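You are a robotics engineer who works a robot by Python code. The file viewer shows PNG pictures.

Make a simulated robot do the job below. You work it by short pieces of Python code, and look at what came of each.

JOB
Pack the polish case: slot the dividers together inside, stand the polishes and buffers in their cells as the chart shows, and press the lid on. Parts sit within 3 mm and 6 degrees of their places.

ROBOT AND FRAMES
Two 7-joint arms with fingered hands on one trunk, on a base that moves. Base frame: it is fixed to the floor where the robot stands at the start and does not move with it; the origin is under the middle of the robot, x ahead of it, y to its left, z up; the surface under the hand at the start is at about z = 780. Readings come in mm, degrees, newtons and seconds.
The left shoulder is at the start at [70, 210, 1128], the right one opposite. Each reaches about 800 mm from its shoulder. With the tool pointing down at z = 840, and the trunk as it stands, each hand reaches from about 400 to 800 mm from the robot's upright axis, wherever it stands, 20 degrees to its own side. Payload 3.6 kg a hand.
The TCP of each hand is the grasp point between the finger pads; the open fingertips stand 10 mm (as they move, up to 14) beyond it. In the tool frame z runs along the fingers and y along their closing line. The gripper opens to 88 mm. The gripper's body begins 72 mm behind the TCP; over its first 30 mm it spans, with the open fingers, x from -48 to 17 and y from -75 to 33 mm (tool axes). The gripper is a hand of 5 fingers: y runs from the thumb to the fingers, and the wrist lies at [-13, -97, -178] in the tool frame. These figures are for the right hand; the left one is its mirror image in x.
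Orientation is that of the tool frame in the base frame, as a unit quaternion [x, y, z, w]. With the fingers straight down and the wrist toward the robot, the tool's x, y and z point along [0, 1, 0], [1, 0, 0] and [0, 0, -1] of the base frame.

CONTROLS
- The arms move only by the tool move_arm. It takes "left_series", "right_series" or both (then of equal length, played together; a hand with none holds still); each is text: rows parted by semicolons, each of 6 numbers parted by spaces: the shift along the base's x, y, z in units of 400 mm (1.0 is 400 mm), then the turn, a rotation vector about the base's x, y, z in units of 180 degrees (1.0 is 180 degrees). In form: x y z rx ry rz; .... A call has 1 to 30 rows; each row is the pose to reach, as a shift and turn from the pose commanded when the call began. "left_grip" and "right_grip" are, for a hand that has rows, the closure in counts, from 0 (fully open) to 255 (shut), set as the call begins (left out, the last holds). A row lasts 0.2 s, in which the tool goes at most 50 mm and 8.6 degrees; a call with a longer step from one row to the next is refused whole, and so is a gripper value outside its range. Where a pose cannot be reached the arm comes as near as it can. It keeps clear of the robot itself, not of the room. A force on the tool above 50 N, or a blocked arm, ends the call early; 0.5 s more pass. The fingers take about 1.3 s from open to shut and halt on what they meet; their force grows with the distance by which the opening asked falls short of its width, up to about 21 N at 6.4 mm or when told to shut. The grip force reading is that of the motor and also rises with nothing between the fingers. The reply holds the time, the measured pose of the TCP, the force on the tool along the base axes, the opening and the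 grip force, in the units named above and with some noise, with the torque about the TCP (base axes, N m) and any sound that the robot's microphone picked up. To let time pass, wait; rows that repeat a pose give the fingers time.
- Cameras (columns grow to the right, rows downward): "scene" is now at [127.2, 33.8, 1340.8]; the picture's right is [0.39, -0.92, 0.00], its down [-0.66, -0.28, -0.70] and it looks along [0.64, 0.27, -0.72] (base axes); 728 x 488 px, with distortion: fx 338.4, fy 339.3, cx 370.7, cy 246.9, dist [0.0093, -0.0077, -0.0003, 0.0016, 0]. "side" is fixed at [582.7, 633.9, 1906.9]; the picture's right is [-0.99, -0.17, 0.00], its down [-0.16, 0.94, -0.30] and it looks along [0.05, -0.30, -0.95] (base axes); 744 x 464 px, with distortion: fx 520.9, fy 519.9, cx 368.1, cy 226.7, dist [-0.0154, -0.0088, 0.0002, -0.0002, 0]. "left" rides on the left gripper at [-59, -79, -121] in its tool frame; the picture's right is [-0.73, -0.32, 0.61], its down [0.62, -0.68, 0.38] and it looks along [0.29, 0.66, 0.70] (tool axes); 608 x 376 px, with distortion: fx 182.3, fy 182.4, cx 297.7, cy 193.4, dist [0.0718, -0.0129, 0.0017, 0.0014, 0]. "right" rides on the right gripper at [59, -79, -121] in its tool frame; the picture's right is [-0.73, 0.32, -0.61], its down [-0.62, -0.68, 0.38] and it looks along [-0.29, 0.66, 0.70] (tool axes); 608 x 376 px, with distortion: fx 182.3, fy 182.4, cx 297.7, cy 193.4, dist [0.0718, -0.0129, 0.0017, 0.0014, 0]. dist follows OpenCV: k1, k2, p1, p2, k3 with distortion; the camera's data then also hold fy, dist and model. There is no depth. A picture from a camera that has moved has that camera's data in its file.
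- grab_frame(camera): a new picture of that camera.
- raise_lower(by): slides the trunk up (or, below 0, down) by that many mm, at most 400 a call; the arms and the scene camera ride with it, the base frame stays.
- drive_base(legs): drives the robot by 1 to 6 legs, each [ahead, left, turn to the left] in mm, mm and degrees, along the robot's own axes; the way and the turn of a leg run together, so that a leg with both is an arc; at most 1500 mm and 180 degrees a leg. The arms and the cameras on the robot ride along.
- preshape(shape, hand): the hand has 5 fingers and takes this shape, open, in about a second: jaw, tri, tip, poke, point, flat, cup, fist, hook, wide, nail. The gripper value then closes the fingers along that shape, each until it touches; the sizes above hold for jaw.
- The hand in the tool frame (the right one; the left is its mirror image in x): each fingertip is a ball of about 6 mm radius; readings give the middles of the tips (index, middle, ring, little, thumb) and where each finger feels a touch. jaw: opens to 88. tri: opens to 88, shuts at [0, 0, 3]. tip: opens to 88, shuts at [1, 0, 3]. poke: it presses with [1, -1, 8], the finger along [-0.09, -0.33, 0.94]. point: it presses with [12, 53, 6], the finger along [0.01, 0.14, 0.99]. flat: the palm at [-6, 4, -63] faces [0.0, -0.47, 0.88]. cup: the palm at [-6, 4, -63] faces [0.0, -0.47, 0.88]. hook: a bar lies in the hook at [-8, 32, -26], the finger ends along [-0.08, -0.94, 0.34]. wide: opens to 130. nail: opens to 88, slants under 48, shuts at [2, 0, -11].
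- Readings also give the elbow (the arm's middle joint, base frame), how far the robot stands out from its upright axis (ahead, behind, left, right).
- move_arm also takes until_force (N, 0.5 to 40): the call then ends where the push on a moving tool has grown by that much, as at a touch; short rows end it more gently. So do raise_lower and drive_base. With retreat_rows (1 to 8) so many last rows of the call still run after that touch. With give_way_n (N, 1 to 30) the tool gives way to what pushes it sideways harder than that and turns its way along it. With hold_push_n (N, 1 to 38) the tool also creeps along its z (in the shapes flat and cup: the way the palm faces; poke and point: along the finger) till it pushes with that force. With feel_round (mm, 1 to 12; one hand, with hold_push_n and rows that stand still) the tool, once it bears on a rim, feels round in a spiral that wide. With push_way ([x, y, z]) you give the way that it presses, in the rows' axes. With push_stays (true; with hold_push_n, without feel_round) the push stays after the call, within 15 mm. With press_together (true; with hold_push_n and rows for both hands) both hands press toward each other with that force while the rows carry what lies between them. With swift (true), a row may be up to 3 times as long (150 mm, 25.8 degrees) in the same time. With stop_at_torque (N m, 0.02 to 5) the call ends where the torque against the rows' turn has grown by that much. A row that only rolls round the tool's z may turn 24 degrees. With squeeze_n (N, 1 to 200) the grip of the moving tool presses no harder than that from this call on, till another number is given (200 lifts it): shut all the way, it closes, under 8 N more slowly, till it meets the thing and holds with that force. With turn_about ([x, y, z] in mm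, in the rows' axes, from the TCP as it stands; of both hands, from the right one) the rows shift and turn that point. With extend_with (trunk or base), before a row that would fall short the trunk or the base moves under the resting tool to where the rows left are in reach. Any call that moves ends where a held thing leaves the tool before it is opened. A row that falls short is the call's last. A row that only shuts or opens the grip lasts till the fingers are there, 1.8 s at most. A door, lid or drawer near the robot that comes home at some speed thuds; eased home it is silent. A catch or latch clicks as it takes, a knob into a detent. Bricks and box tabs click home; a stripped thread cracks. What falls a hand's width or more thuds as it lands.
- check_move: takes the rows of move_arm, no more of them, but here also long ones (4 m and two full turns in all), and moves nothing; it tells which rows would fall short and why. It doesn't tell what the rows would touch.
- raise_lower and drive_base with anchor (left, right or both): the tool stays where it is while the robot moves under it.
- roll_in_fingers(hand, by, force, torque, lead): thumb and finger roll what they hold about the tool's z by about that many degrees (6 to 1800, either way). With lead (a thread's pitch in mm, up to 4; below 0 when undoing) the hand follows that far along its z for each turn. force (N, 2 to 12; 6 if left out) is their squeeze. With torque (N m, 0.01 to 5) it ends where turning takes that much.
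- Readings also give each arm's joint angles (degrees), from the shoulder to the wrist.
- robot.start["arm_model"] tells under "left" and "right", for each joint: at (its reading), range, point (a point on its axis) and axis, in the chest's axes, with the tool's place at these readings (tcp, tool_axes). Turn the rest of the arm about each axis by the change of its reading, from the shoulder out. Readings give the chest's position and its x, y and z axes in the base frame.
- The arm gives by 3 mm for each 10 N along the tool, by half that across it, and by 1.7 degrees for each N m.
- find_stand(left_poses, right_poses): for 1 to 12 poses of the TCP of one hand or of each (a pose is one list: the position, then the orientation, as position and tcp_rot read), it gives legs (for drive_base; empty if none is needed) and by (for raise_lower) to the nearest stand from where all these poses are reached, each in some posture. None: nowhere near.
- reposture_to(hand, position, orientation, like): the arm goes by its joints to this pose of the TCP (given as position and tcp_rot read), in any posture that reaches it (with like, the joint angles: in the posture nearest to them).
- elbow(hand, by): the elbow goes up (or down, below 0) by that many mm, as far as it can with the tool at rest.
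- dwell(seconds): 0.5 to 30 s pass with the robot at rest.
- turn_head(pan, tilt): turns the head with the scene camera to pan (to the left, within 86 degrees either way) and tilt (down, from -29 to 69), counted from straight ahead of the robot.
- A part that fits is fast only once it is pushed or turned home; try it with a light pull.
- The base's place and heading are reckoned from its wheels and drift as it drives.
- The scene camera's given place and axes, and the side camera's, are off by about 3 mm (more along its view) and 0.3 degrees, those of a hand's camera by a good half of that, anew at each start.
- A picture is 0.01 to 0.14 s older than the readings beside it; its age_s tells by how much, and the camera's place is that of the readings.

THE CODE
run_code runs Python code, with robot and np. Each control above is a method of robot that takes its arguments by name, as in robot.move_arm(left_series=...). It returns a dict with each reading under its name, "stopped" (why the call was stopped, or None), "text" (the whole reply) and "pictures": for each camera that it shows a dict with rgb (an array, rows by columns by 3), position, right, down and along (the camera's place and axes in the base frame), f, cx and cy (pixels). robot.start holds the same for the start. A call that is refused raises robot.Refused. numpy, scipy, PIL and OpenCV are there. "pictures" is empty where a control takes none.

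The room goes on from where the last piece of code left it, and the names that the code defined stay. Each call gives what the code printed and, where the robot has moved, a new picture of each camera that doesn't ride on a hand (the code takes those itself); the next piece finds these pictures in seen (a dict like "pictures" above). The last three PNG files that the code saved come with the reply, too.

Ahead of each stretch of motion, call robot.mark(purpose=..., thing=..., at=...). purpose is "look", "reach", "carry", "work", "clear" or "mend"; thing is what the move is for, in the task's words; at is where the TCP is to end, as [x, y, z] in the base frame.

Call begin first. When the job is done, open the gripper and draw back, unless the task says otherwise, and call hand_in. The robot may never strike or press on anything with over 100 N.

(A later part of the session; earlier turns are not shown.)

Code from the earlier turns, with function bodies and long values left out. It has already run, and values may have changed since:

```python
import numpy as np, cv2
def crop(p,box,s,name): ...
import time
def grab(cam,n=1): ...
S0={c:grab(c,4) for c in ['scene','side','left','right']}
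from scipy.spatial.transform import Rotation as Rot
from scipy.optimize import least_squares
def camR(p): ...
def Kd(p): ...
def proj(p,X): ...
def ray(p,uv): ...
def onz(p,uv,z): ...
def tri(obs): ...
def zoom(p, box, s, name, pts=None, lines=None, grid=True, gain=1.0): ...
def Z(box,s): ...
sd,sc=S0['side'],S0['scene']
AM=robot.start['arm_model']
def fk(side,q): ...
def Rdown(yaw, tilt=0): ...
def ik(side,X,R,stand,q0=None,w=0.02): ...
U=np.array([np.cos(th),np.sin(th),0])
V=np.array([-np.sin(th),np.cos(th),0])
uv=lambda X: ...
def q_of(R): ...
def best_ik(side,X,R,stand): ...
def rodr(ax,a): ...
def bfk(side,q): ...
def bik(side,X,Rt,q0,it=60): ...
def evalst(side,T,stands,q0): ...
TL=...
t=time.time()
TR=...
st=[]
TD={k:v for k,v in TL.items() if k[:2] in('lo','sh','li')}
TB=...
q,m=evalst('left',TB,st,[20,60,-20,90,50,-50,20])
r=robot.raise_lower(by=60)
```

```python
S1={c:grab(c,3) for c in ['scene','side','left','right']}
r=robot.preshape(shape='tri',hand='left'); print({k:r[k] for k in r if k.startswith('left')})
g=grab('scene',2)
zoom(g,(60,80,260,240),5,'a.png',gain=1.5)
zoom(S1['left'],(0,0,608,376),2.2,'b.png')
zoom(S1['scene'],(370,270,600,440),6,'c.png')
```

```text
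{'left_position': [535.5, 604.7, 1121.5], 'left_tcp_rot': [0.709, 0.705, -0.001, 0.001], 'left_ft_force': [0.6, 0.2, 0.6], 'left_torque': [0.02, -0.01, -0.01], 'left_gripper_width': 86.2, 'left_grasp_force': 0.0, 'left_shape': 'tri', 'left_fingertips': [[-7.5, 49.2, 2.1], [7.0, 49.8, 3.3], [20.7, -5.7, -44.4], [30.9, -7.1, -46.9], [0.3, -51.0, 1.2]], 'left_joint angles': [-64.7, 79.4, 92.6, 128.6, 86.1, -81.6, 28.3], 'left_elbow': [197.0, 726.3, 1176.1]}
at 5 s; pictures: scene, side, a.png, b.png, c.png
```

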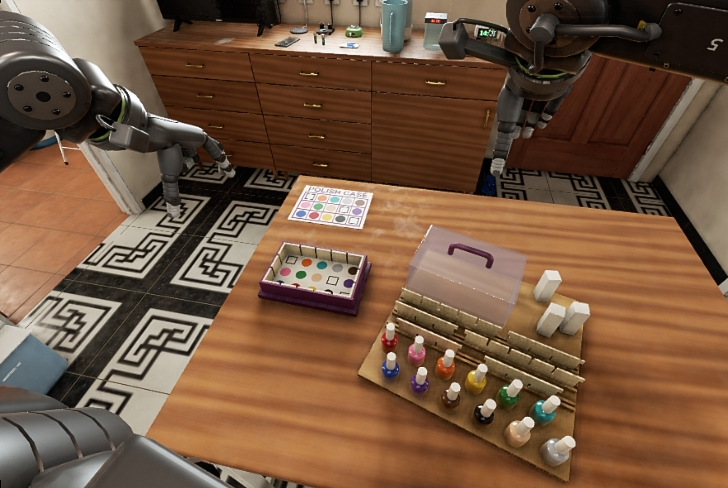

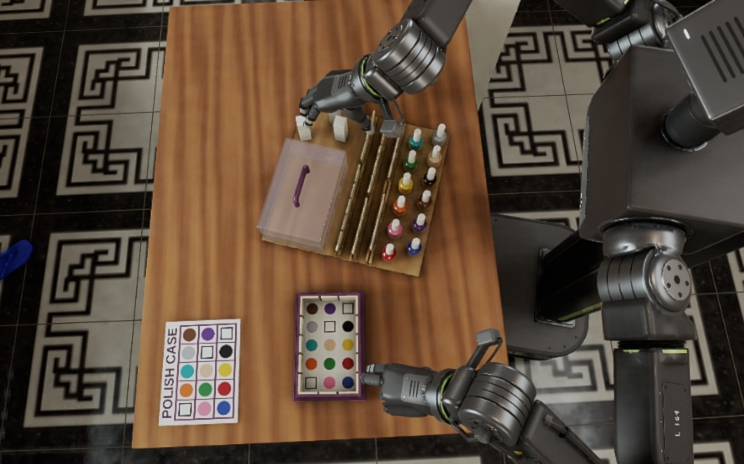

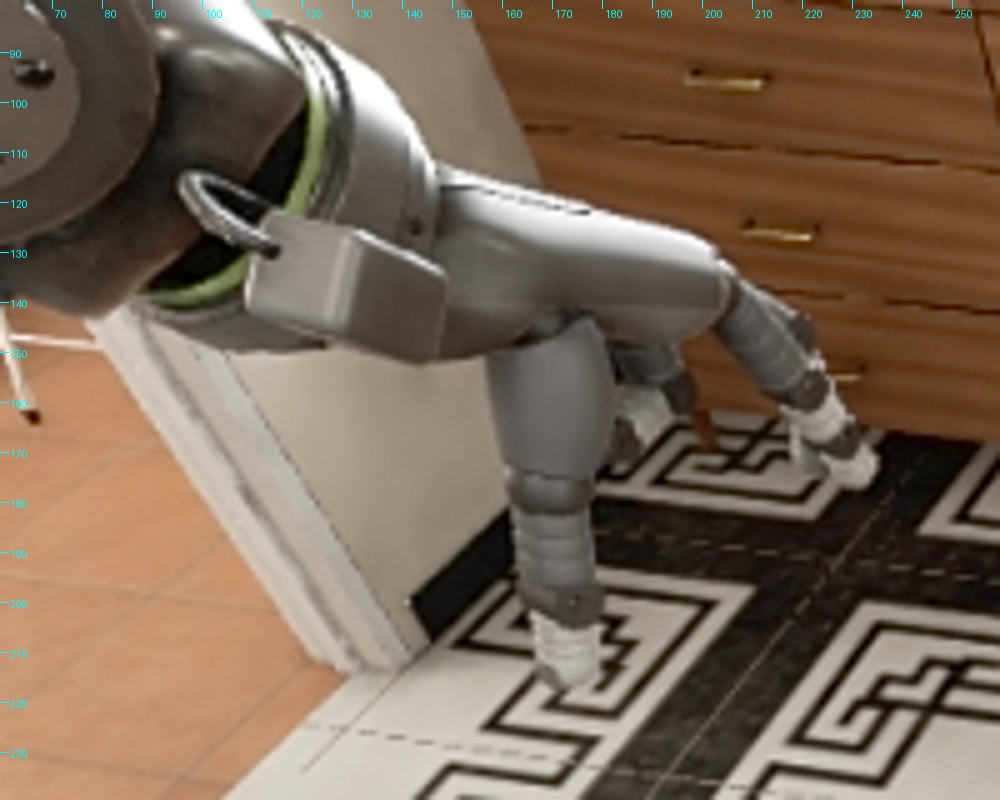

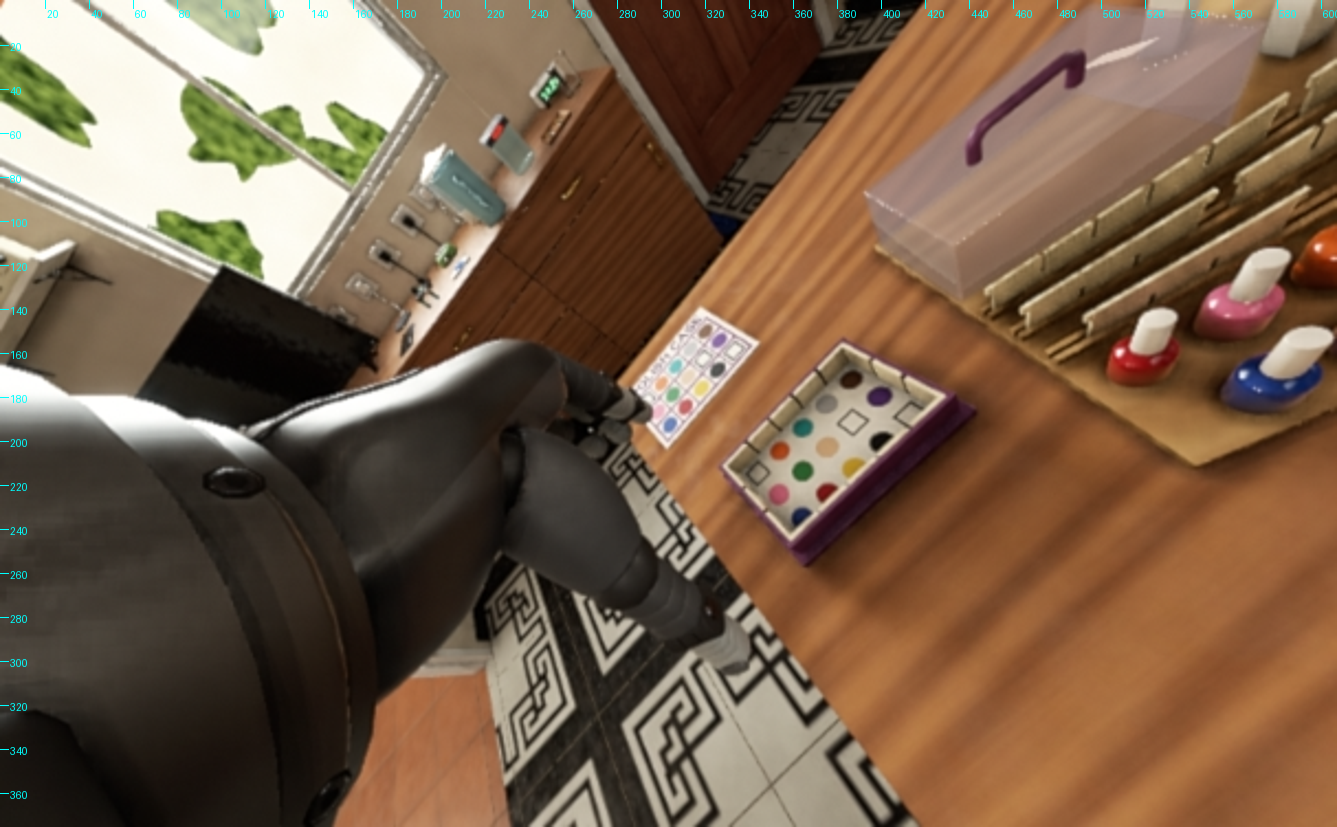

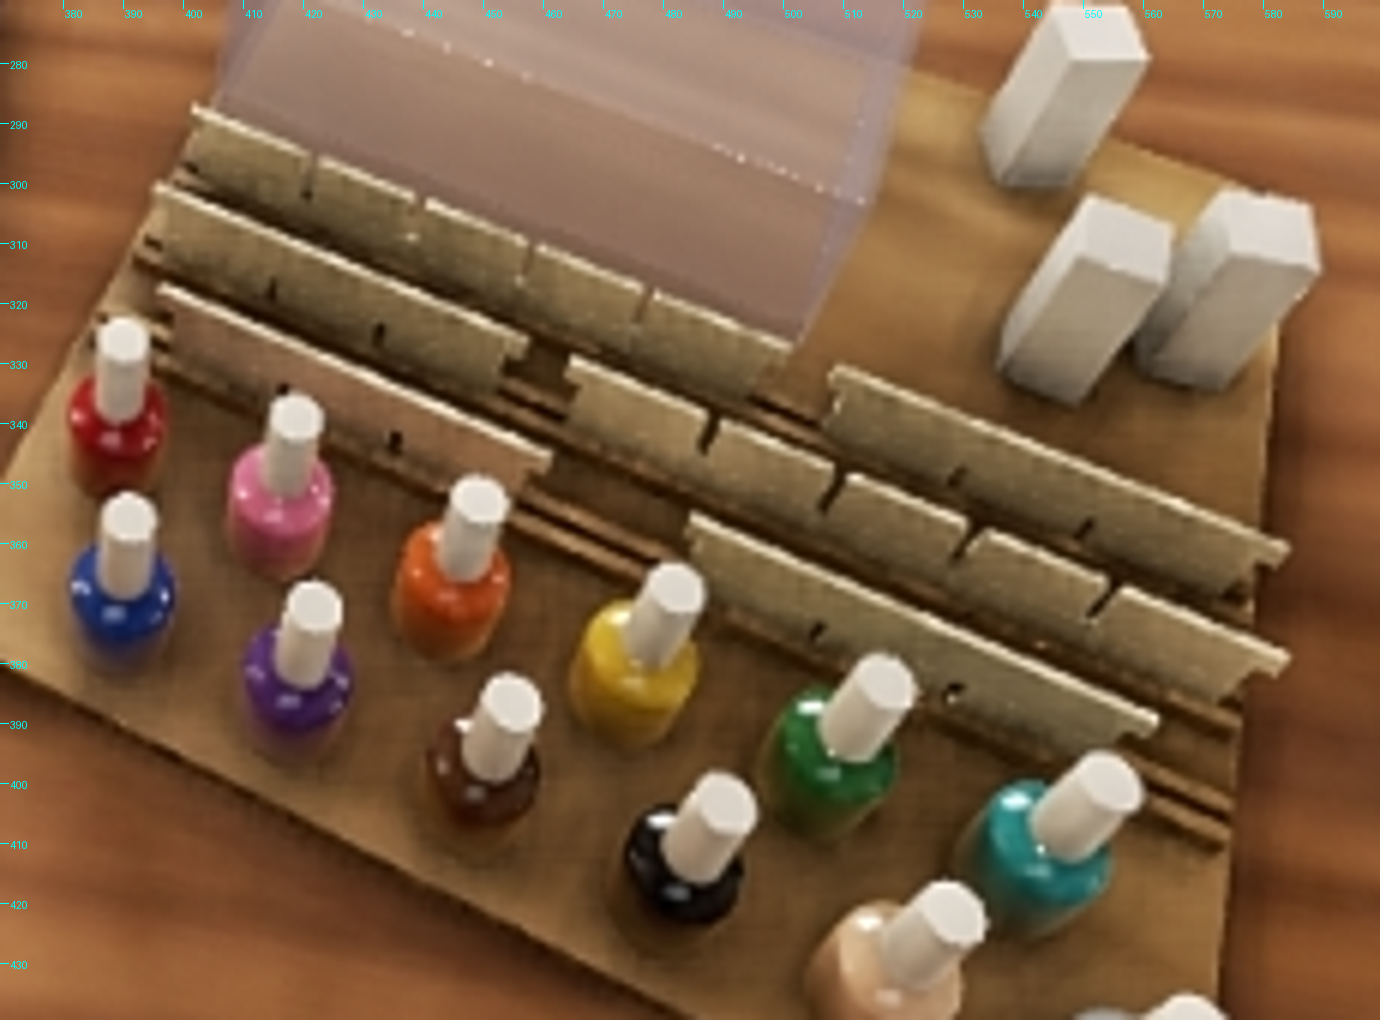

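```python
from scipy.spatial.transform import Slerp
from scipy.interpolate import CubicSpline, PchipInterpolator
CMD={}
def meas(r,h='left'): return np.array(r[h+'_position'],float),Rot.from_quat(r[h+'_tcp_rot']).as_matrix()
LAST=r
for h in('left','right'): CMD[h]=meas(r,h)
def plan(h,wps,step=40,astep=7,n=None,rad=30,ease=True,start=None):
    """wps: list of (pos,R). Corners are rounded; rows eased at both ends."""
    p0,R0=start if start is not None else CMD[h]
    Ps=[p0]+[np.array(w[0],float) for w in wps]
    Rs=[R0]
    for w in wps: Rs.append(Rs[-1] if w[1] is None else w[1])
    Q=np.array([np.r_[p,np.degrees(Rot.from_matrix(R@R0.T).as_rotvec())] for p,R in zip(Ps,Rs)])
    D=[Q[0]]
    for i in range(1,len(Q)-1):
        la=np.linalg.norm(Q[i,:3]-Q[i-1,:3]); lb=np.linalg.norm(Q[i+1,:3]-Q[i,:3])
        rr=wps[i-1][2] if len(wps[i-1])>2 else rad
        a=Q[i]+(Q[i-1]-Q[i])*min(.5,rr/max(la,1e-6)); b=Q[i]+(Q[i+1]-Q[i])*min(.5,rr/max(lb,1e-6))
        for t in np.linspace(0,1,12): D.append((1-t)**2*a+2*t*(1-t)*Q[i]+t*t*b)
    D.append(Q[-1]); D=np.array(D)
    d=np.diff(D,axis=0); c=np.maximum(np.linalg.norm(d[:,:3],axis=1)/step,np.linalg.norm(d[:,3:],axis=1)/astep)
    s=np.r_[0,np.cumsum(c+1e-9)]; L=s[-1]
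    for N in ([n] if n else range(1,200)):
        w=np.ones(N)
        if ease and N>=3:
            k=np.arange(N); w=np.minimum(1,np.minimum((k+.8)/2.2,(N-1-k+.6)/2.6))
        if n or L*w.max()/w.sum()<=1.0: break
    ss=np.cumsum(w)/w.sum()*L
    rows=np.stack([np.interp(ss,s,D[:,j]) for j in range(6)],1)
    rows[:,:3]-=p0
    return rows,(Ps[-1],Rs[-1])
def fmt(rows): return '; '.join(' '.join('%.6f'%v for v in np.r_[q[:3]/400,q[3:]/180]) for q in rows)
def show(r,h='left'):
    p,R=meas(r,h); e=np.degrees(Rot.from_matrix(R@CMD[h][1].T).as_rotvec())
    print('t',r['clock'],'stop',r['stopped'],'| pos',p,'err',p-CMD[h][0],'rerr',e,'| F',r[h+'_ft_force'],'T',r[h+'_torque'],'w',r[h+'_gripper_width'],'g',r[h+'_grasp_force'],'| q',r[h+'_joint angles'])
    for k in r:
        if k not in robot.start: print('   ',k,r[k])
def go(wps,grip=None,h='left',hold=0,step=40,astep=7,rad=30,ease=True,n=None,quiet=False,**kw):
    global LAST
    rows,end=plan(h,wps,step,astep,n,rad,ease)
    if hold: rows=np.vstack([rows]+[rows[-1]]*hold)
    assert len(rows)<=30,len(rows)
    a={h+'_series':fmt(rows)}
    if grip is not None: a[h+'_grip']=int(grip)
    r=robot.move_arm(**a,**kw); LAST=r
    CMD[h]=end
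    if not quiet or r['stopped']: show(r,h)
    if r['stopped'] or 'hold_push_n' in kw or 'give_way_n' in kw: CMD[h]=(meas(r,h)[0],end[1])
    return r
def chk(wps,h='left',start=None,**k):
    rows,end=plan(h,wps,**k); t=robot.check_move(**{h+'_series':fmt(rows)})['text']; print(len(rows),t); return t
chk([([640,450,960],Rdown(3))])
chk([([640,450,960],Rdown(3)),([648,113,900],Rdown(-4)),([648,113,830],Rdown(-4))])
chk([([600,-110,1120],Rdown(0))],h='right')
```

```text
9 every row is in reach
left fingertips at the last pose, as now bent (base frame): [[689.0, 445.0, 959.0], [689.0, 459.0, 958.0], [632.0, 470.0, 1005.0], [631.0, 479.0, 1008.0], [589.0, 446.0, 960.0]]
19 left hand would fall short: row 11, 12, 13, 14, 15, 16, 17, 18, 19 (row 11: joint 1, 2 at its end (1 is at the shoulder); short by 16.0 mm and 0.0 degrees; another posture of the arm reaches the last pose; with extend_with the robot looks for a place from which the rows are in reach)
left fingertips at the last pose, as now bent (base frame): [[696.0, 102.0, 829.0], [698.0, 116.0, 828.0], [643.0, 133.0, 875.0], [642.0, 143.0, 878.0], [597.0, 115.0, 830.0]]
12 every row is in reach
right fingertips at the last pose, as now bent (base frame): [[648.0, -106.0, 1119.0], [649.0, -120.0, 1118.0], [649.0, -134.0, 1121.0], [647.0, -147.0, 1137.0], [549.0, -111.0, 1120.0]]
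at 5 s; pictures: scene, side
```

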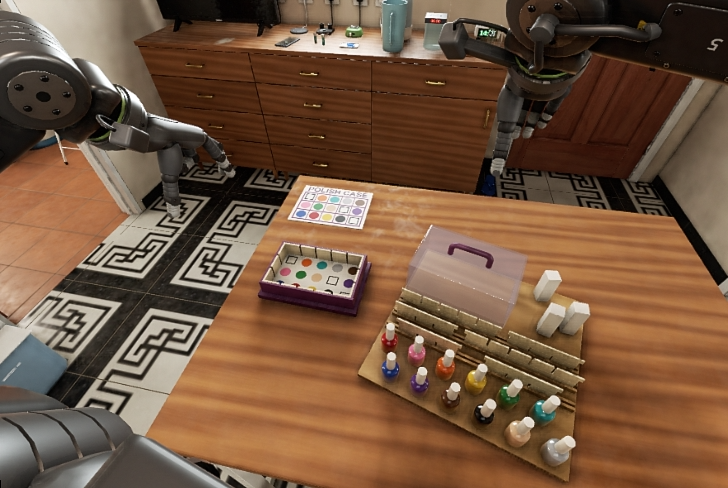

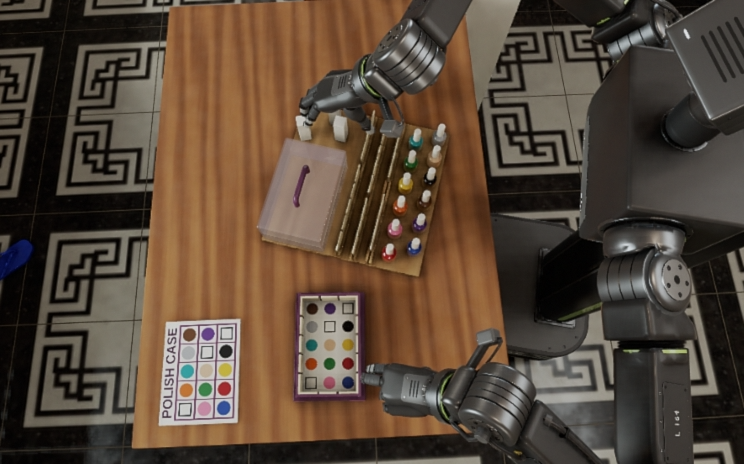

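```python
def stand():
    r=LAST; return (r['chest position'][0],r['chest position'][1],r['robot x, y, heading'][2],r['chest position'][2])
def myik(T,q0=[20,60,-20,90,50,-50,20]):
    q,m=evalst('left',{i:t for i,t in enumerate(T)},[stand()],q0); return q[0],m[0]
q,m=myik([([650,500,985],3),([648,113,900],-4),([648,113,830],-4),([679,552,850],10),([679,552,850],-80)]); print(q.round(),m.round())
like=[float(x) for x in q[0].round()]
tgt=[650.,500.,985.]
r=robot.reposture_to(hand='left',position=tgt,orientation=[float(x) for x in q_of(Rdown(3))],like=like); LAST=r
CMD['left']=(np.array(tgt),Rdown(3)); show(r); print(r['left_elbow'])
S2={c:grab(c,3) for c in ['left']}
zoom(S2['left'],(0,0,608,376),2.2,'b.png')
chk([([648,113,930],Rdown(-4)),([648,113,830],Rdown(-4))])
```

```text
[[  82.   73.  -86.  121.   56.  -66.   58.]
 [  99.   -1. -119.   93.   56.  -65.  106.]
 [  77.    2. -108.   87.   38.  -72.   98.]
 [  40.   65.  -57.  104.   38.  -57.   56.]
 [  68.   58.  -86.   66.  124.  -65.  -86.]] [15. 16.  9. 24. 16.]
t 8.9 stop None | pos [649.6 501.  985.4] err [-0.4  1.   0.4] rerr [-0.08  0.08 -0.08] | F [-0.5, 0.5, 0.1] T [-0.04, -0.04, 0.01] w 86.2 g 0.1 | q [77.7, 73.5, -81.2, 122.0, 55.0, -67.1, 57.6]
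[334.8, 704.0, 1169.8]
15 every row is in reach
left fingertips at the last pose, as now bent (base frame): [[696.0, 103.0, 828.0], [698.0, 116.0, 827.0], [643.0, 134.0, 876.0], [643.0, 143.0, 882.0], [598.0, 116.0, 829.0]]
at 9 s; pictures: scene, side, b.png
```

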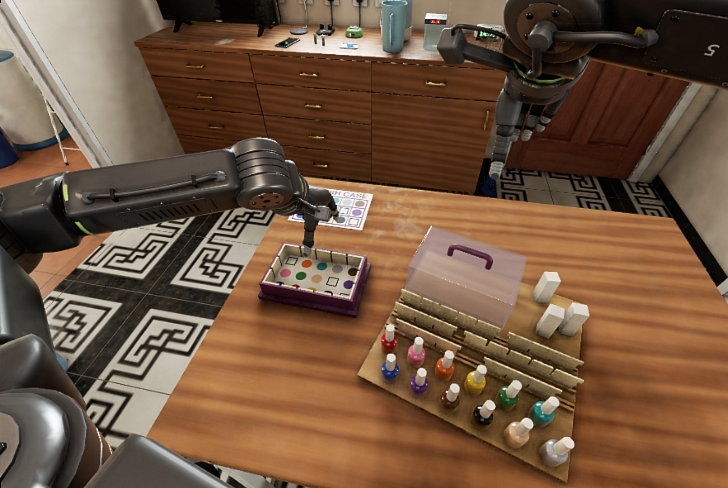

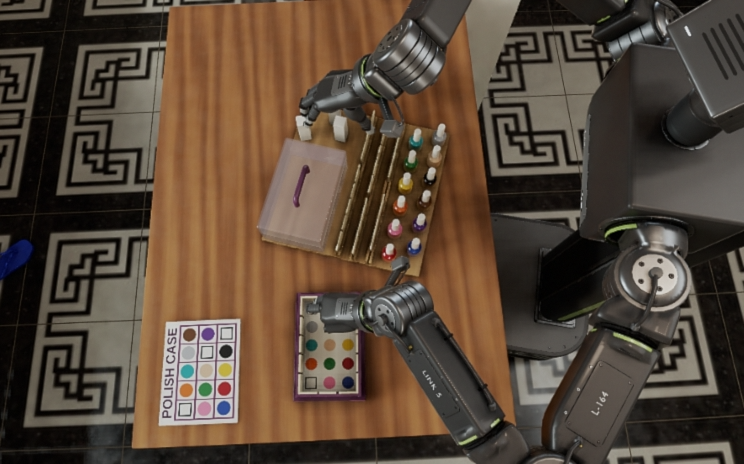

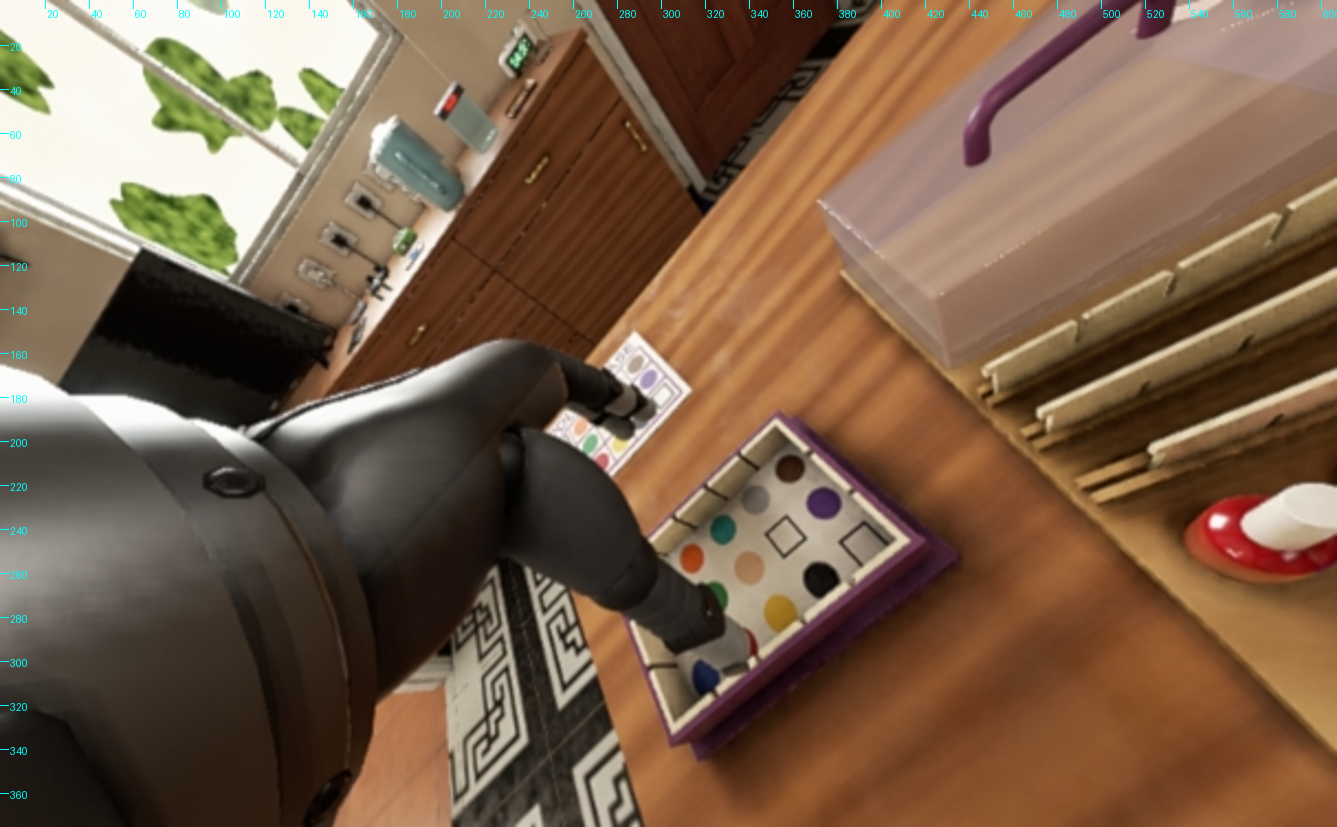

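```python
def grab(cam,n=2):
    ps=[robot.grab_frame(camera=cam)['pictures'][cam] for i in range(n)]
    p=dict(ps[-1]); p['rgb']=np.clip(np.mean([q['rgb'].astype(np.float32) for q in ps],0)+.5,0,255).astype(np.uint8)
    for k in('position','right','down','along'): p[k]=np.mean([q[k] for q in ps],0)
    p['spread']=np.array([q['position'] for q in ps]); p['cam']=cam
    return p
for c in('left','scene'):
    g=grab(c,5); print(g['spread']); S2[c]=g
S2['side']=grab('side',3)
zoom(S2['left'],(275,175,445,355),6.5,'a.png')
zoom(S2['left'],(430,70,608,240),7,'b.png')
zoom(S2['scene'],(250,232,380,322),9,'c.png')
```

```text
[[ 575.4  437.6 1105.5]
 [ 575.4  437.6 1105.5]
 [ 575.4  437.6 1105.5]
 [ 575.4  437.6 1105.5]
 [ 575.4  437.6 1105.5]]
[[ 279.6  243.6 1401.9]
 [ 279.6  243.6 1401.9]
 [ 279.6  243.6 1401.9]
 [ 279.6  243.6 1401.9]
 [ 279.6  243.6 1401.9]]
at 9 s; pictures: a.png, b.png, c.png
```

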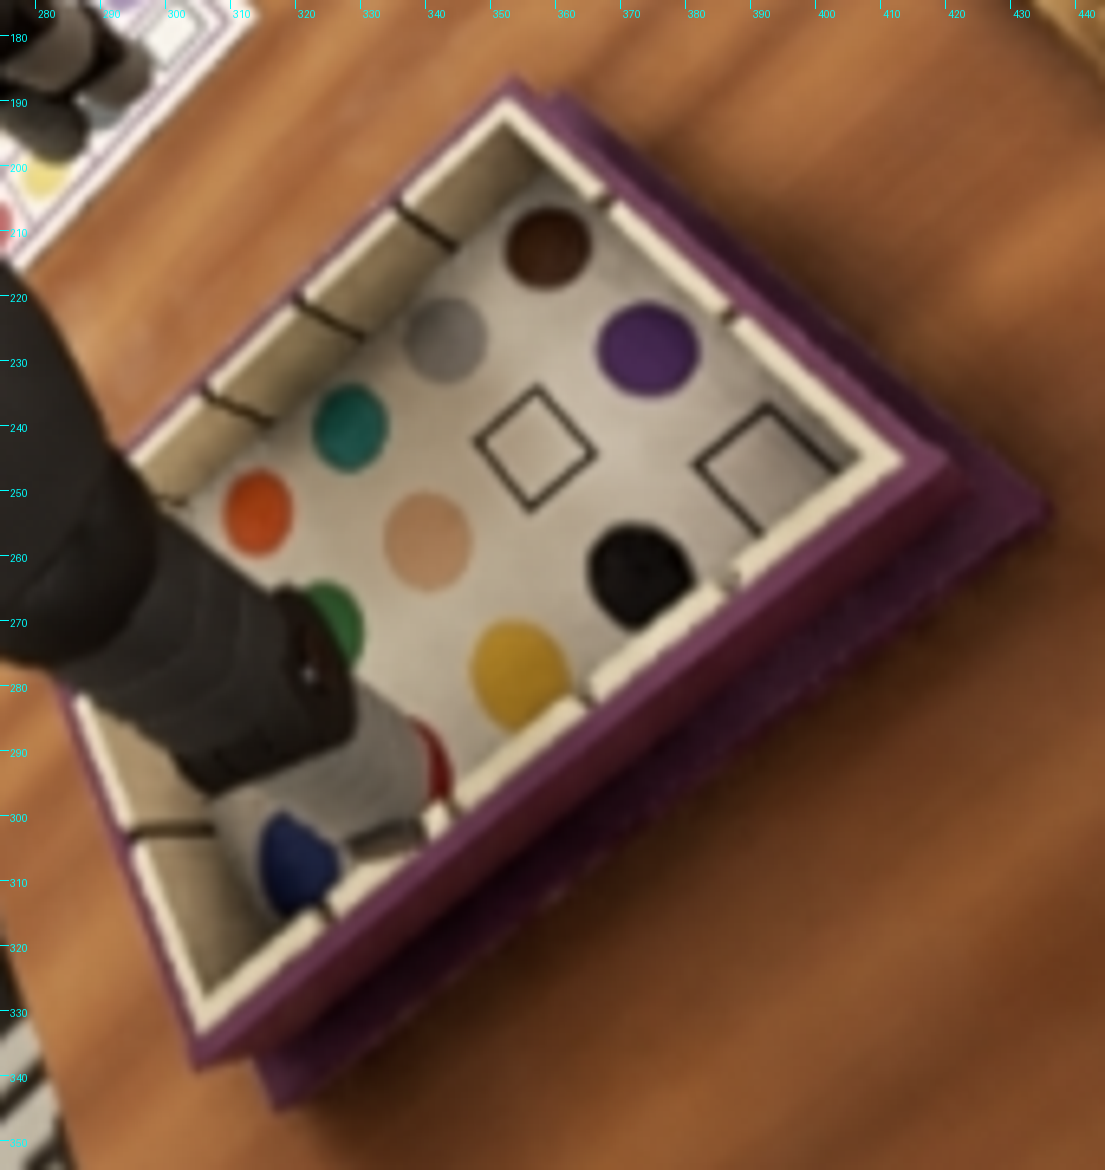

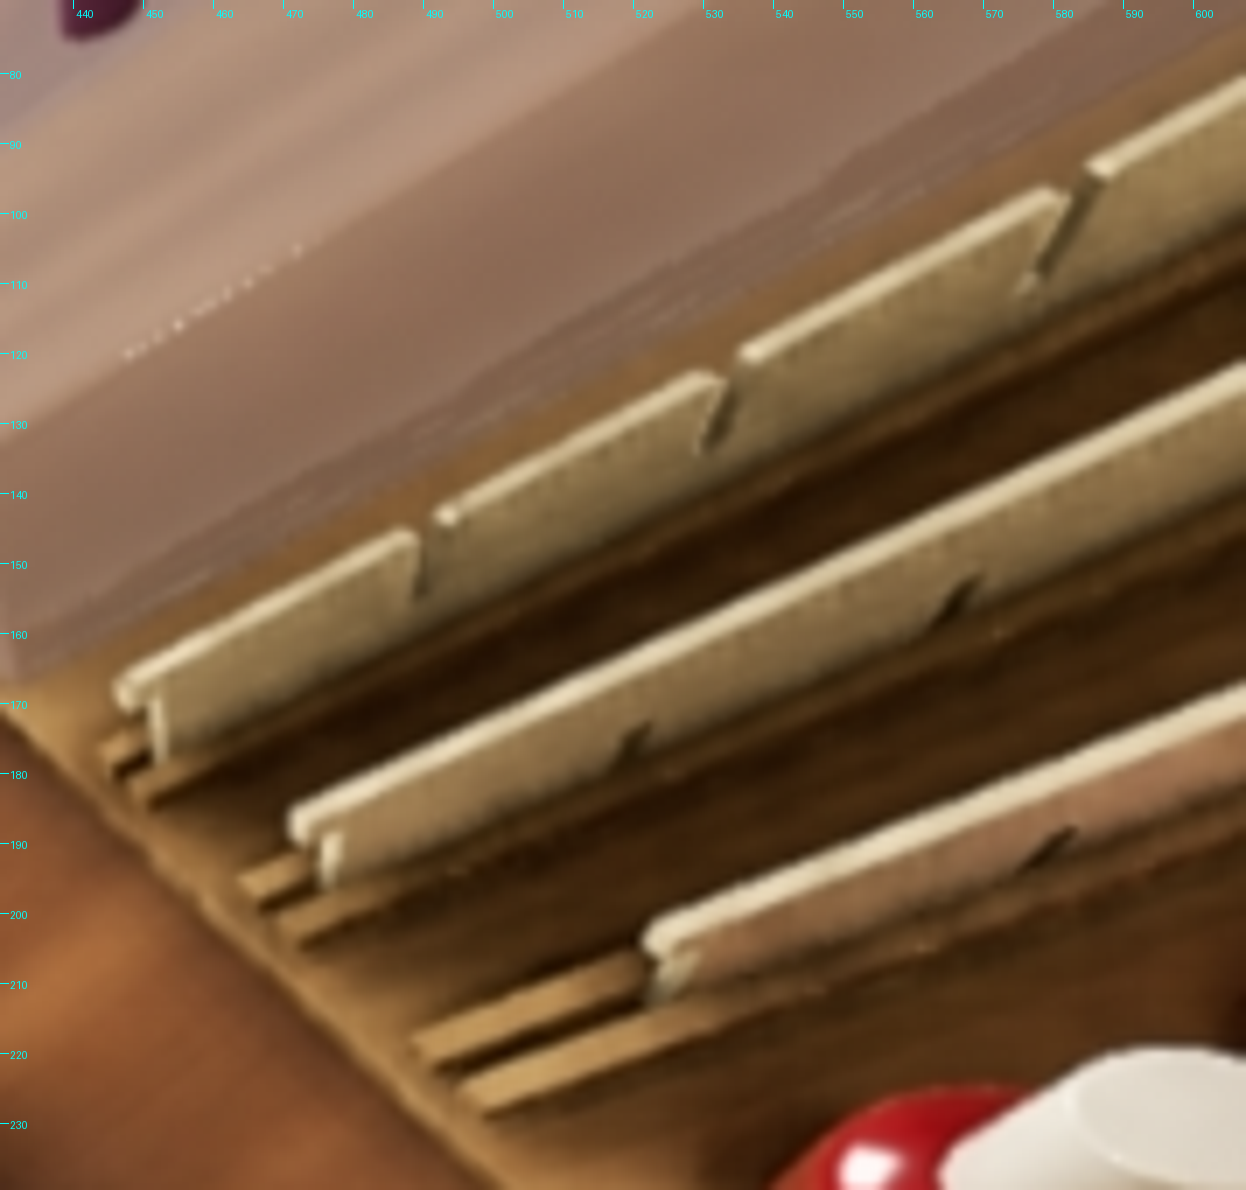

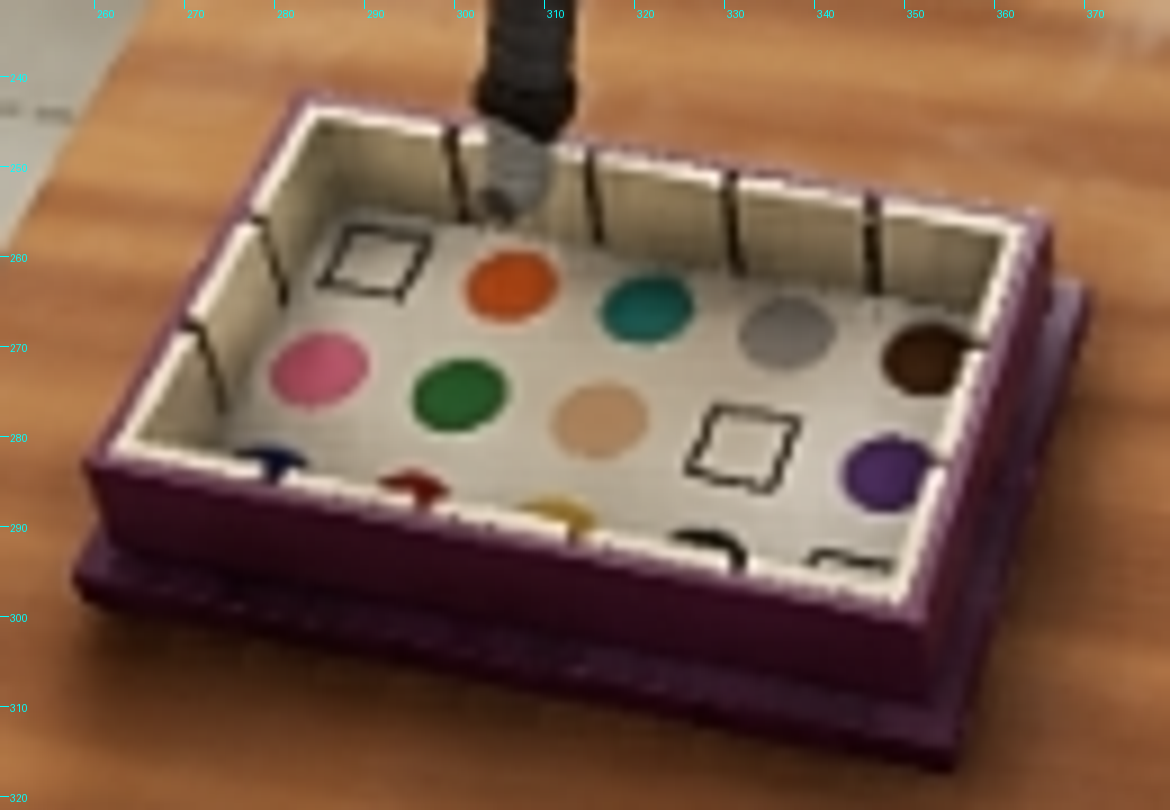

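```python
from scipy import ndimage as ndi
for S in (S0,S1,S2):
    for c in S: S[c]['cam']=c
for c in S0: S0[c]['stand']=0
for S in (S1,S2):
    for c in S: S[c]['stand']=1
STAND=1
_grab=grab
def grab(cam,n=2):
    p=_grab(cam,n); p['stand']=STAND; p['cmd']=CMD['left']; p['tcp']=meas(LAST); return p
# cells: i along case long axis (+ = left), j along short axis (+ = far)
CELL={'brown':(-2,1),'purple':(-2,0),'sqA':(-2,-1),'gray':(-1,1),'sqB':(-1,0),'black':(-1,-1),'teal':(0,1),'beige':(0,0),'yellow':(0,-1),'orange':(1,1),'green':(1,0),'red':(1,-1),'sqC':(2,1),'pink':(2,0),'blue':(2,-1)}
CAL={'scene':np.zeros(6),'left':np.zeros(6),'right':np.zeros(6),'side':np.zeros(6),'st0':np.zeros(4),'st1':np.zeros(4)}
CASE=dict(x=679.2,y=552.2,yaw=10.4,zf=798.8,pitch=37.9)
def Rz(a): return Rot.from_euler('z',a,degrees=True).as_matrix()
def cpt(a,b,z,C=None):
    # a: along short axis (far +), b: along long axis (left +)
    C=C or CASE; t=np.radians(C['yaw']); return np.array([C['x']+a*np.cos(t)-b*np.sin(t),C['y']+a*np.sin(t)+b*np.cos(t),z])
def stT(k,cal=None):
    s=(cal or CAL)['st%d'%k]; R=Rz(s[3]); c=np.array([680,350,0.]); return R,c-R@c+s[:3]
def cc(p,cal=None):
    cal=cal or CAL; e=cal[p['cam']]; R=camR(p); q=dict(p)
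    pos=p['position']+R.T@e[:3]; R=Rot.from_rotvec(np.radians(e[3:])).as_matrix()@R
    if p['cam']!='side':
        Rs,ts=stT(p['stand'],cal); pos=Rs@pos+ts; R=R@Rs.T
    q['position']=pos; q['right'],q['down'],q['along']=R; return q
def samp(p,X,order=1):
    u=proj(p,X.reshape(-1,3)); im=p['rgb'].astype(np.float32)
    return np.stack([ndi.map_coordinates(im[...,k],[u[:,1],u[:,0]],order=order,mode='nearest') for k in range(3)],1).reshape(X.shape[:-1]+(3,))
def dotfit(p,X0,rad=12.0,it=4):
    q=cc(p); X=np.array(X0,float); an=np.linspace(0,2*np.pi,48,endpoint=False); D=np.c_[np.cos(an),np.sin(an),0*an]
    for k in range(it):
        w=6 if k<2 else 4
        rs=np.arange(rad-w,rad+w+.01,.25); I=samp(q,X+rs[None,:,None]*D[:,None,:],3)
        cin=np.median(samp(q,X+5*D),0); cout=np.median(I[:,-1],0); d=cout-cin
        s=(I-cin)@d/(d@d); s0=s[:,:3].mean(1); s1=s[:,-3:].mean(1)
        perp=np.linalg.norm((I-cin)-s[...,None]*d,axis=2).max(1)/np.linalg.norm(d)
        sn=(s-s0[:,None])/np.maximum(s1-s0,.05)[:,None]
        re=rs[0]+(np.clip(1-sn,0,1).sum(1)-.5)*.25
        ok=(np.abs(s0)<.3)&(np.abs(s1-1)<.3)&(perp<.35)
        if ok.sum()<20: return None
        f=least_squares(lambda v:(re-v[2]-D[:,:2]@v[:2])[ok],[0,0,rad],loss='soft_l1',f_scale=.2)
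        X[:2]+=f.x[:2]; rad=f.x[2]
    return proj(q,X)[0],X,rad,ok.sum(),f.fun.std()
OBS=[]
def adddots(p,names,verbose=True):
    for n in names:
        i,j=CELL[n]; f=dotfit(p,cpt(j*CASE['pitch'],i*CASE['pitch'],CASE['zf']))
        if f is None: print(n,'none'); continue
        if verbose: print(p['cam'],n,f[0],f[1]-cpt(j*CASE['pitch'],i*CASE['pitch'],CASE['zf']),round(f[2],1),f[3],round(f[4],2))
        if f[3]>=34 and f[4]<.45: OBS.append((p,'dot_'+n,f[0],.1))
alld=[n for n in CELL if n[:2]!='sq']
adddots(S0['side'],alld); adddots(S0['scene'],['orange','teal','gray','pink','green','beige'])
adddots(S1['scene'],['orange','teal','gray','pink','green','beige']); adddots(S1['left'],['brown','purple','orange','teal','gray','pink','green','beige']); adddots(S2['left'],['brown','purple','orange','teal','gray','beige'])
```

```text
side brown [311.81 308.43] [-0.43  0.52  0.  ] 11.9 29 0.1
side purple [329.6  308.19] [-0.35  0.44  0.  ] 11.9 41 0.15
gray none
side black [347.54 325.93] [-0.62  0.41  0.  ] 11.6 48 0.25
side teal [311.1  344.79] [-0.53  0.66  0.  ] 12.0 38 0.13
side beige [329.32 344.54] [-0.58  0.57  0.  ] 12.1 48 0.14
side yellow [347.61 344.34] [-0.79  0.57  0.  ] 12.0 36 0.18
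side orange [310.78 363.48] [-0.65  0.61  0.  ] 11.9 40 0.13
side green [329.09 363.31] [-0.52  0.7   0.  ] 11.8 48 0.14
side red [347.54 363.05] [-0.66  0.59  0.  ] 11.9 43 0.22
side pink [328.95 382.39] [-0.64  0.67  0.  ] 12.0 29 0.19
side blue [348.13 382.75] [-2.07  1.58  0.  ] 13.2 37 0.7
scene orange [264.2  185.96] [ 1.03 -0.42  0.  ] 12.0 38 0.16
scene teal [277.31 187.91] [ 0.7  -0.82  0.  ] 12.0 48 0.24
gray none
scene pink [244.28 192.51] [0.02 0.23 0.  ] 13.0 26 0.4
scene green [257.98 194.37] [ 0.79 -0.7   0.  ] 12.0 48 0.22
scene beige [271.27 196.46] [ 0.21 -0.73  0.  ] 12.3 48 0.38
scene orange [306.23 262.19] [ 0.43 -4.07  0.  ] 12.2 45 0.18
scene teal [321.49 264.9 ] [ 0.24 -4.18  0.  ] 12.1 40 0.18
gray none
pink none
scene green [300.53 274.34] [ 0.33 -4.23  0.  ] 12.0 48 0.28
scene beige [316.14 277.18] [ 0.17 -4.01  0.  ] 12.3 48 0.2
brown none
left purple [399.4  179.84] [-1.79 -1.28  0.  ] 11.7 39 0.1
left orange [354.14 204.56] [-1.28 -1.96  0.  ] 11.7 35 0.1
left teal [364.61 194.08] [-1.49 -2.    0.  ] 11.7 33 0.08
gray none
pink none
left green [364.52 213.73] [-1.39 -2.08  0.  ] 11.7 48 0.12
left beige [375.69 202.82] [-1.58 -1.8   0.  ] 12.1 48 0.15
brown none
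left purple [374.   228.29] [-0.82 -3.62  0.  ] 12.0 44 0.12
orange none
teal none
gray none
left beige [340.17 257.8 ] [-0.64 -3.87  0.  ] 12.4 38 0.15
at 9 s; pictures: none, as the robot has not moved
```

```python
def dotfit(p,X0,rad=12.0,it=5):
    q=cc(p); X=np.array(X0,float); an=np.linspace(0,2*np.pi,48,endpoint=False); D=np.c_[np.cos(an),np.sin(an),0*an]
    mmpx=1/np.linalg.norm(proj(q,X+[1,0,0])-proj(q,X)); mmpx=max(mmpx,1/np.linalg.norm(proj(q,X+[0,1,0])-proj(q,X)))
    for k in range(it):
        w=6 if k<2 else float(np.clip(1.6*mmpx,2,4))
        rs=np.arange(rad-w,rad+w+.01,.25); I=samp(q,X+rs[None,:,None]*D[:,None,:],3)
        cin=np.median(samp(q,X+5*D),0); co=I[:,-2:].mean(1); cm=np.median(co,0)
        ci=I[:,:2].mean(1); d=co-ci; dn=np.linalg.norm(d,axis=1); dm=np.linalg.norm(cm-cin)
        s=np.einsum('nrk,nk->nr',I-ci[:,None],d)/np.maximum(dn**2,1)[:,None]
        re=rs[0]+(np.clip(1-s,-.2,1.2).sum(1)-.5)*.25
        chroma=np.linalg.norm(co/co.sum(1,keepdims=True)-cm/cm.sum(),axis=1)
        ok=(np.linalg.norm(ci-cin,axis=1)<.35*dm)&(dn>.55*dm)&(dn<1.45*dm)&(chroma<.03)&(s.min(1)>-.3)&(s.max(1)<1.3)
        if ok.sum()<14: return None
        f=least_squares(lambda v:(re-v[2]-D[:,:2]@v[:2])[ok],[0,0,rad],loss='cauchy',f_scale=.2)
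        X[:2]+=f.x[:2]
        if k>=2: rad=float(np.clip(f.x[2],11.5,12.5))
    return proj(q,X)[0],X,f.x[2],ok.sum(),f.fun.std()
CAL['st0'][:3]=[0,-3,0]; CASE['y']=548.6
CAL['side'][:3]=camR(sd)@np.array([0,-3,0.])
OBS=[]
def adddots(p,names,verbose=False):
    out=[]
    for n in names:
        i,j=CELL[n]; X0=cpt(j*CASE['pitch'],i*CASE['pitch'],CASE['zf']); f=dotfit(p,X0)
        if f is None: continue
        good=f[3]>=32 and f[4]<.4 and abs(f[2]-12)<.6
        if verbose: print(p['cam'],n,f[0],f[1]-X0,round(f[2],1),f[3],round(f[4],2),good)
        if good: OBS.append((p,'dot_'+n,f[0],.1)); out.append(n)
    print(p['cam'],out)
adddots(S0['side'],alld); adddots(S0['scene'],['orange','teal','gray','pink','green','beige'])
adddots(S1['scene'],['orange','teal','gray','pink','green','beige']); adddots(S1['left'],['brown','purple','orange','teal','gray','pink','green','beige']); adddots(S2['left'],['brown','purple','orange','teal','gray','beige'])
def man(p,box,s,d,sig=.3):
    z=Z(box,s)
    for n,q in d.items(): OBS.append((p,n,np.array(z(*q)),sig))
man(sd,(325,100),7,{'red':(456,1026),'pink':(497,855),'orange':(538,690),'yellow':(577,526),'green':(613,370),'teal':(650,220),'blue':(638,986),'purple':(678,815),'brown':(714,652)})
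man(sc,(290,210),7,{'red':(235,62),'pink':(392,122),'orange':(557,180),'yellow':(730,241),'green':(915,308),'teal':(1108,378),'blue':(213,193),'purple':(379,258),'brown':(553,323),'black':(738,394),'beige':(934,467),'gray':(1140,546)})
man(S1['scene'],(370,270),6,{'red':(123,338),'pink':(297,416),'orange':(479,499),'yellow':(674,587),'green':(884,682),'teal':(1109,783),'blue':(129,516),'purple':(314,606),'brown':(514,702),'black':(724,803),'beige':(952,912)})
# slot mouths at mid liner
man(S2['left'],(275,175),6.5,{'w_1_-1.5':(401,206),'w_1_-0.5':(299,299),'w_1_0.5':(205,391),'w_-1_-1.5':(727,585),'w_-1_-0.5':(587,702),'w_-1_0.5':(450,812),'w_-1_1.5':(325,910),'e_-1_0.5':(604,203),'e_-1_-0.5':(729,316),'e_1_-0.5':(128,835)})
man(sd,(285,285),10,{'w_1_-1.5':(163,310),'w_1_-0.5':(158,497),'w_1_0.5':(153,685),'w_1_1.5':(146,880),'w_-1_-1.5':(718,300),'w_-1_-0.5':(718,488),'w_-1_0.5':(720,682),'w_-1_1.5':(721,874),'e_-1_0.5':(347,118),'e_-1_-0.5':(533,115),'e_1_0.5':(333,1081),'e_1_-0.5':(527,1078)})
man(S2['scene'],(250,232),9,{'w_1_1.5':(452,131),'w_1_0.5':(590,153),'w_1_-0.5':(729,177),'w_1_-1.5':(872,202),'w_-1_-0.5':(574,533),'w_-1_-1.5':(738,569),'e_1_0.5':(256,222),'e_1_-0.5':(190,325),'e_-1_0.5':(975,343),'e_-1_-0.5':(938,461)})
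CASE.update(zt=832.3,ha=57.,hb=95.)
LM={}
def lmk(n,C,L):
    if n.startswith('dot_'): i,j=CELL[n[4:]]; return cpt(j*C['pitch'],i*C['pitch'],C['zf'],C)
    if n.startswith('w_'): _,s,k=n.split('_'); return cpt(float(s)*C['ha'],float(k)*C['pitch'],C['zt'],C)
    if n.startswith('e_'): _,s,k=n.split('_'); return cpt(float(k)*C['pitch'],float(s)*C['hb'],C['zt'],C)
    return L[n]
def bundle(verbose=True):
    free=sorted({o[1] for o in OBS if not o[1].startswith(('dot_','w_','e_'))})
    for n in free:
        if n not in LM:
            ob=[(cc(o[0]),o[2]) for o in OBS if o[1]==n]
            LM[n]=tri(ob)[0] if len(ob)>1 else onz(ob[0][0],[ob[0][1]],867)[0]
    ck=list(CAL); Ck=list(CASE)
    x0=np.concatenate([CAL[k] for k in ck]+[[CASE[k] for k in Ck]]+[LM[n] for n in free])
    views={}
    for o in OBS: views.setdefault(id(o[0]),(o[0],[]))[1].append(o)
    def un(x):
        i=0;cal={}
        for k in ck: cal[k]=x[i:i+len(CAL[k])]; i+=len(CAL[k])
        C=dict(zip(Ck,x[i:i+len(Ck)])); i+=len(Ck)
        return cal,C,{n:x[i+3*j:i+3*j+3] for j,n in enumerate(free)}
    def f(x,rep=False):
        cal,C,L=un(x); res=[]
        for p,os in views.values():
            e=proj(cc(p,cal),[lmk(o[1],C,L) for o in os])-np.array([o[2] for o in os])
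            if rep: print(p['cam'],p['position'].round(),len(os),'rms',e.std().round(2),'mean',e.mean(0),'worst',os[np.argmax(np.abs(e).max(1))][1],np.abs(e).max().round(2))
            res.append((e/np.array([o[3] for o in os])[:,None]).ravel())
        for k in ck:
            if k in('scene','side'): sg=[2.5,2.5,4,.3,.3,.3] if k=='scene' else [5,5,5,.3,.3,.3]
            elif k in('left','right'): sg=[1.3,1.3,2,.18,.18,.18]
            elif k=='st%d'%STAND: sg=[.001]*4
            else: sg=[6,6,.5,.5]
            res.append(cal[k]/sg)
        res.append([(L[n][2]-867)/3 for n in free if n in CELL])
        return np.concatenate(res)
    s=least_squares(f,x0,loss='soft_l1',f_scale=1.5)
    cal,C,L=un(s.x); CAL.update({k:v.copy() for k,v in cal.items()}); CASE.update(C); LM.update({k:v.copy() for k,v in L.items()})
    if verbose:
        f(s.x,True); print({k:v.round(2).tolist() for k,v in CAL.items()}); print({k:round(float(v),2) for k,v in CASE.items()})
bundle(); print({k:v.round(1).tolist() for k,v in LM.items()})
```

```text
side ['brown', 'purple', 'gray', 'black', 'teal', 'beige', 'yellow', 'orange', 'green', 'red', 'pink', 'blue']
scene ['orange', 'teal', 'gray', 'green']
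scene ['orange', 'teal', 'pink', 'green', 'beige']
left ['brown', 'purple', 'orange', 'teal', 'gray', 'pink', 'green', 'beige']
left ['brown', 'purple', 'orange', 'teal', 'beige']
side [ 583.  634. 1907.] 33 rms 0.17 mean [-0.02 -0.02] worst w_1_-1.5 0.53
scene [ 127.   34. 1341.] 16 rms 0.08 mean [ 0.   -0.02] worst pink 0.21
scene [ 279.  244. 1398.] 16 rms 0.09 mean [0.   0.01] worst brown 0.25
left [ 458.  545. 1241.] 8 rms 0.06 mean [ 0.   -0.01] worst dot_purple 0.11
left [ 575.  438. 1106.] 15 rms 0.31 mean [ 0.04 -0.07] worst w_-1_-0.5 0.77
scene [ 280.  244. 1402.] 10 rms 0.31 mean [ 0.02 -0.06] worst e_1_0.5 0.91
{'scene': [0.76, -2.55, -0.35, 0.26, 0.0, 0.05], 'left': [-0.5, 0.24, -0.41, -0.23, -0.13, 0.11], 'right': [-0.0, 0.0, 0.0, 0.0, -0.0, -0.0], 'side': [0.61, -4.94, -1.04, 0.05, -0.01, -0.37], 'st0': [-0.92, -3.7, -0.23, -0.15], 'st1': [0.0, 0.0, 0.0, 0.0]}
{'x': 680.62, 'y': 548.59, 'yaw': 10.1, 'zf': 795.34, 'pitch': 38.12, 'zt': 829.77, 'ha': 58.02, 'hb': 95.71}
{'beige': [519.1, 95.0, 867.1], 'black': [523.3, 150.0, 866.5], 'blue': [536.2, 315.0, 866.3], 'brown': [527.6, 204.9, 866.3], 'gray': [515.2, 40.3, 867.0], 'green': [571.2, 116.2, 866.4], 'orange': [579.4, 226.4, 866.5], 'pink': [583.8, 281.1, 866.1], 'purple': [531.6, 259.9, 866.3], 'red': [587.8, 336.2, 866.9], 'teal': [566.8, 61.3, 866.5], 'yellow': [574.9, 171.5, 867.3]}
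at 9 s; pictures: none, as the robot has not moved
```

```python
def go2(wl,wr,gl=None):
    global LAST
    n=max(len(plan('left',wl)[0]),len(plan('right',wr)[0]))
    a,ea=plan('left',wl,n=n); b,eb=plan('right',wr,n=n)
    print(robot.check_move(left_series=fmt(a),right_series=fmt(b))['text'][:200])
    kw={} if gl is None else {'left_grip':gl}
    r=robot.move_arm(left_series=fmt(a),right_series=fmt(b),**kw); LAST=r; CMD['left']=ea; CMD['right']=eb; show(r); show(r,'right'); return r
robot.mark(purpose='reach',thing='long divider',at=[646,110,830])
r=go2([([646.5,109.5,945],Rdown(-4.2),60),([646.5,109.5,880],Rdown(-4.2))],[([610,-170,1130],Rdown(0))],gl=209)
print(r['left_fingertips'],r['right_elbow'],r['left_elbow'])
S3={c:grab(c,3) for c in ['left','scene','side']}
zoom(S3['left'],(0,0,608,376),2.2,'a.png')
```

```text
every row is in reach
left fingertips at the last pose, as now bent (base frame): [[695.0, 99.0, 878.0], [697.0, 113.0, 877.0], [642.0, 131.0, 926.0], [642.0, 140.0, 932.0], [597.0, 113.0, 879.0]]
rig
t 13.0 stop None | pos [646.9 109.5 879.9] err [ 0.4  0.  -0.1] rerr [ 0.24 -0.09  0.07] | F [0.4, -0.5, 0.0] T [0.02, 0.01, 0.03] w 15.0 g 0.1 | q [93.8, -0.6, -117.3, 93.0, 51.8, -67.4, 106.0]
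    left joints allow a turn about the tool's z of [50.0, -50.0]
    right joints allow a turn about the tool's z of [30.0, -10.0]
t 13.0 stop None | pos [ 609.1 -171.5 1131.7] err [-0.9 -1.5  1.7] rerr [ 0.08  0.08 -0.16] | F [-0.8, 0.0, -0.3] T [0.02, 0.01, 0.02] w 87.8 g 0.0 | q [142.6, 85.6, -120.4, 116.9, -95.9, 76.2, -148.3]
    left joints allow a turn about the tool's z of [50.0, -50.0]
    right joints allow a turn about the tool's z of [30.0, -10.0]
[[-6.9, 14.7, 3.5], [7.2, 14.3, 3.0], [22.1, -5.9, -45.8], [30.9, -6.6, -52.0], [0.2, -13.7, 2.6]] [257.9, -304.9, 1214.3] [525.2, 391.6, 1192.5]
at 13 s; pictures: scene, side, a.png
```

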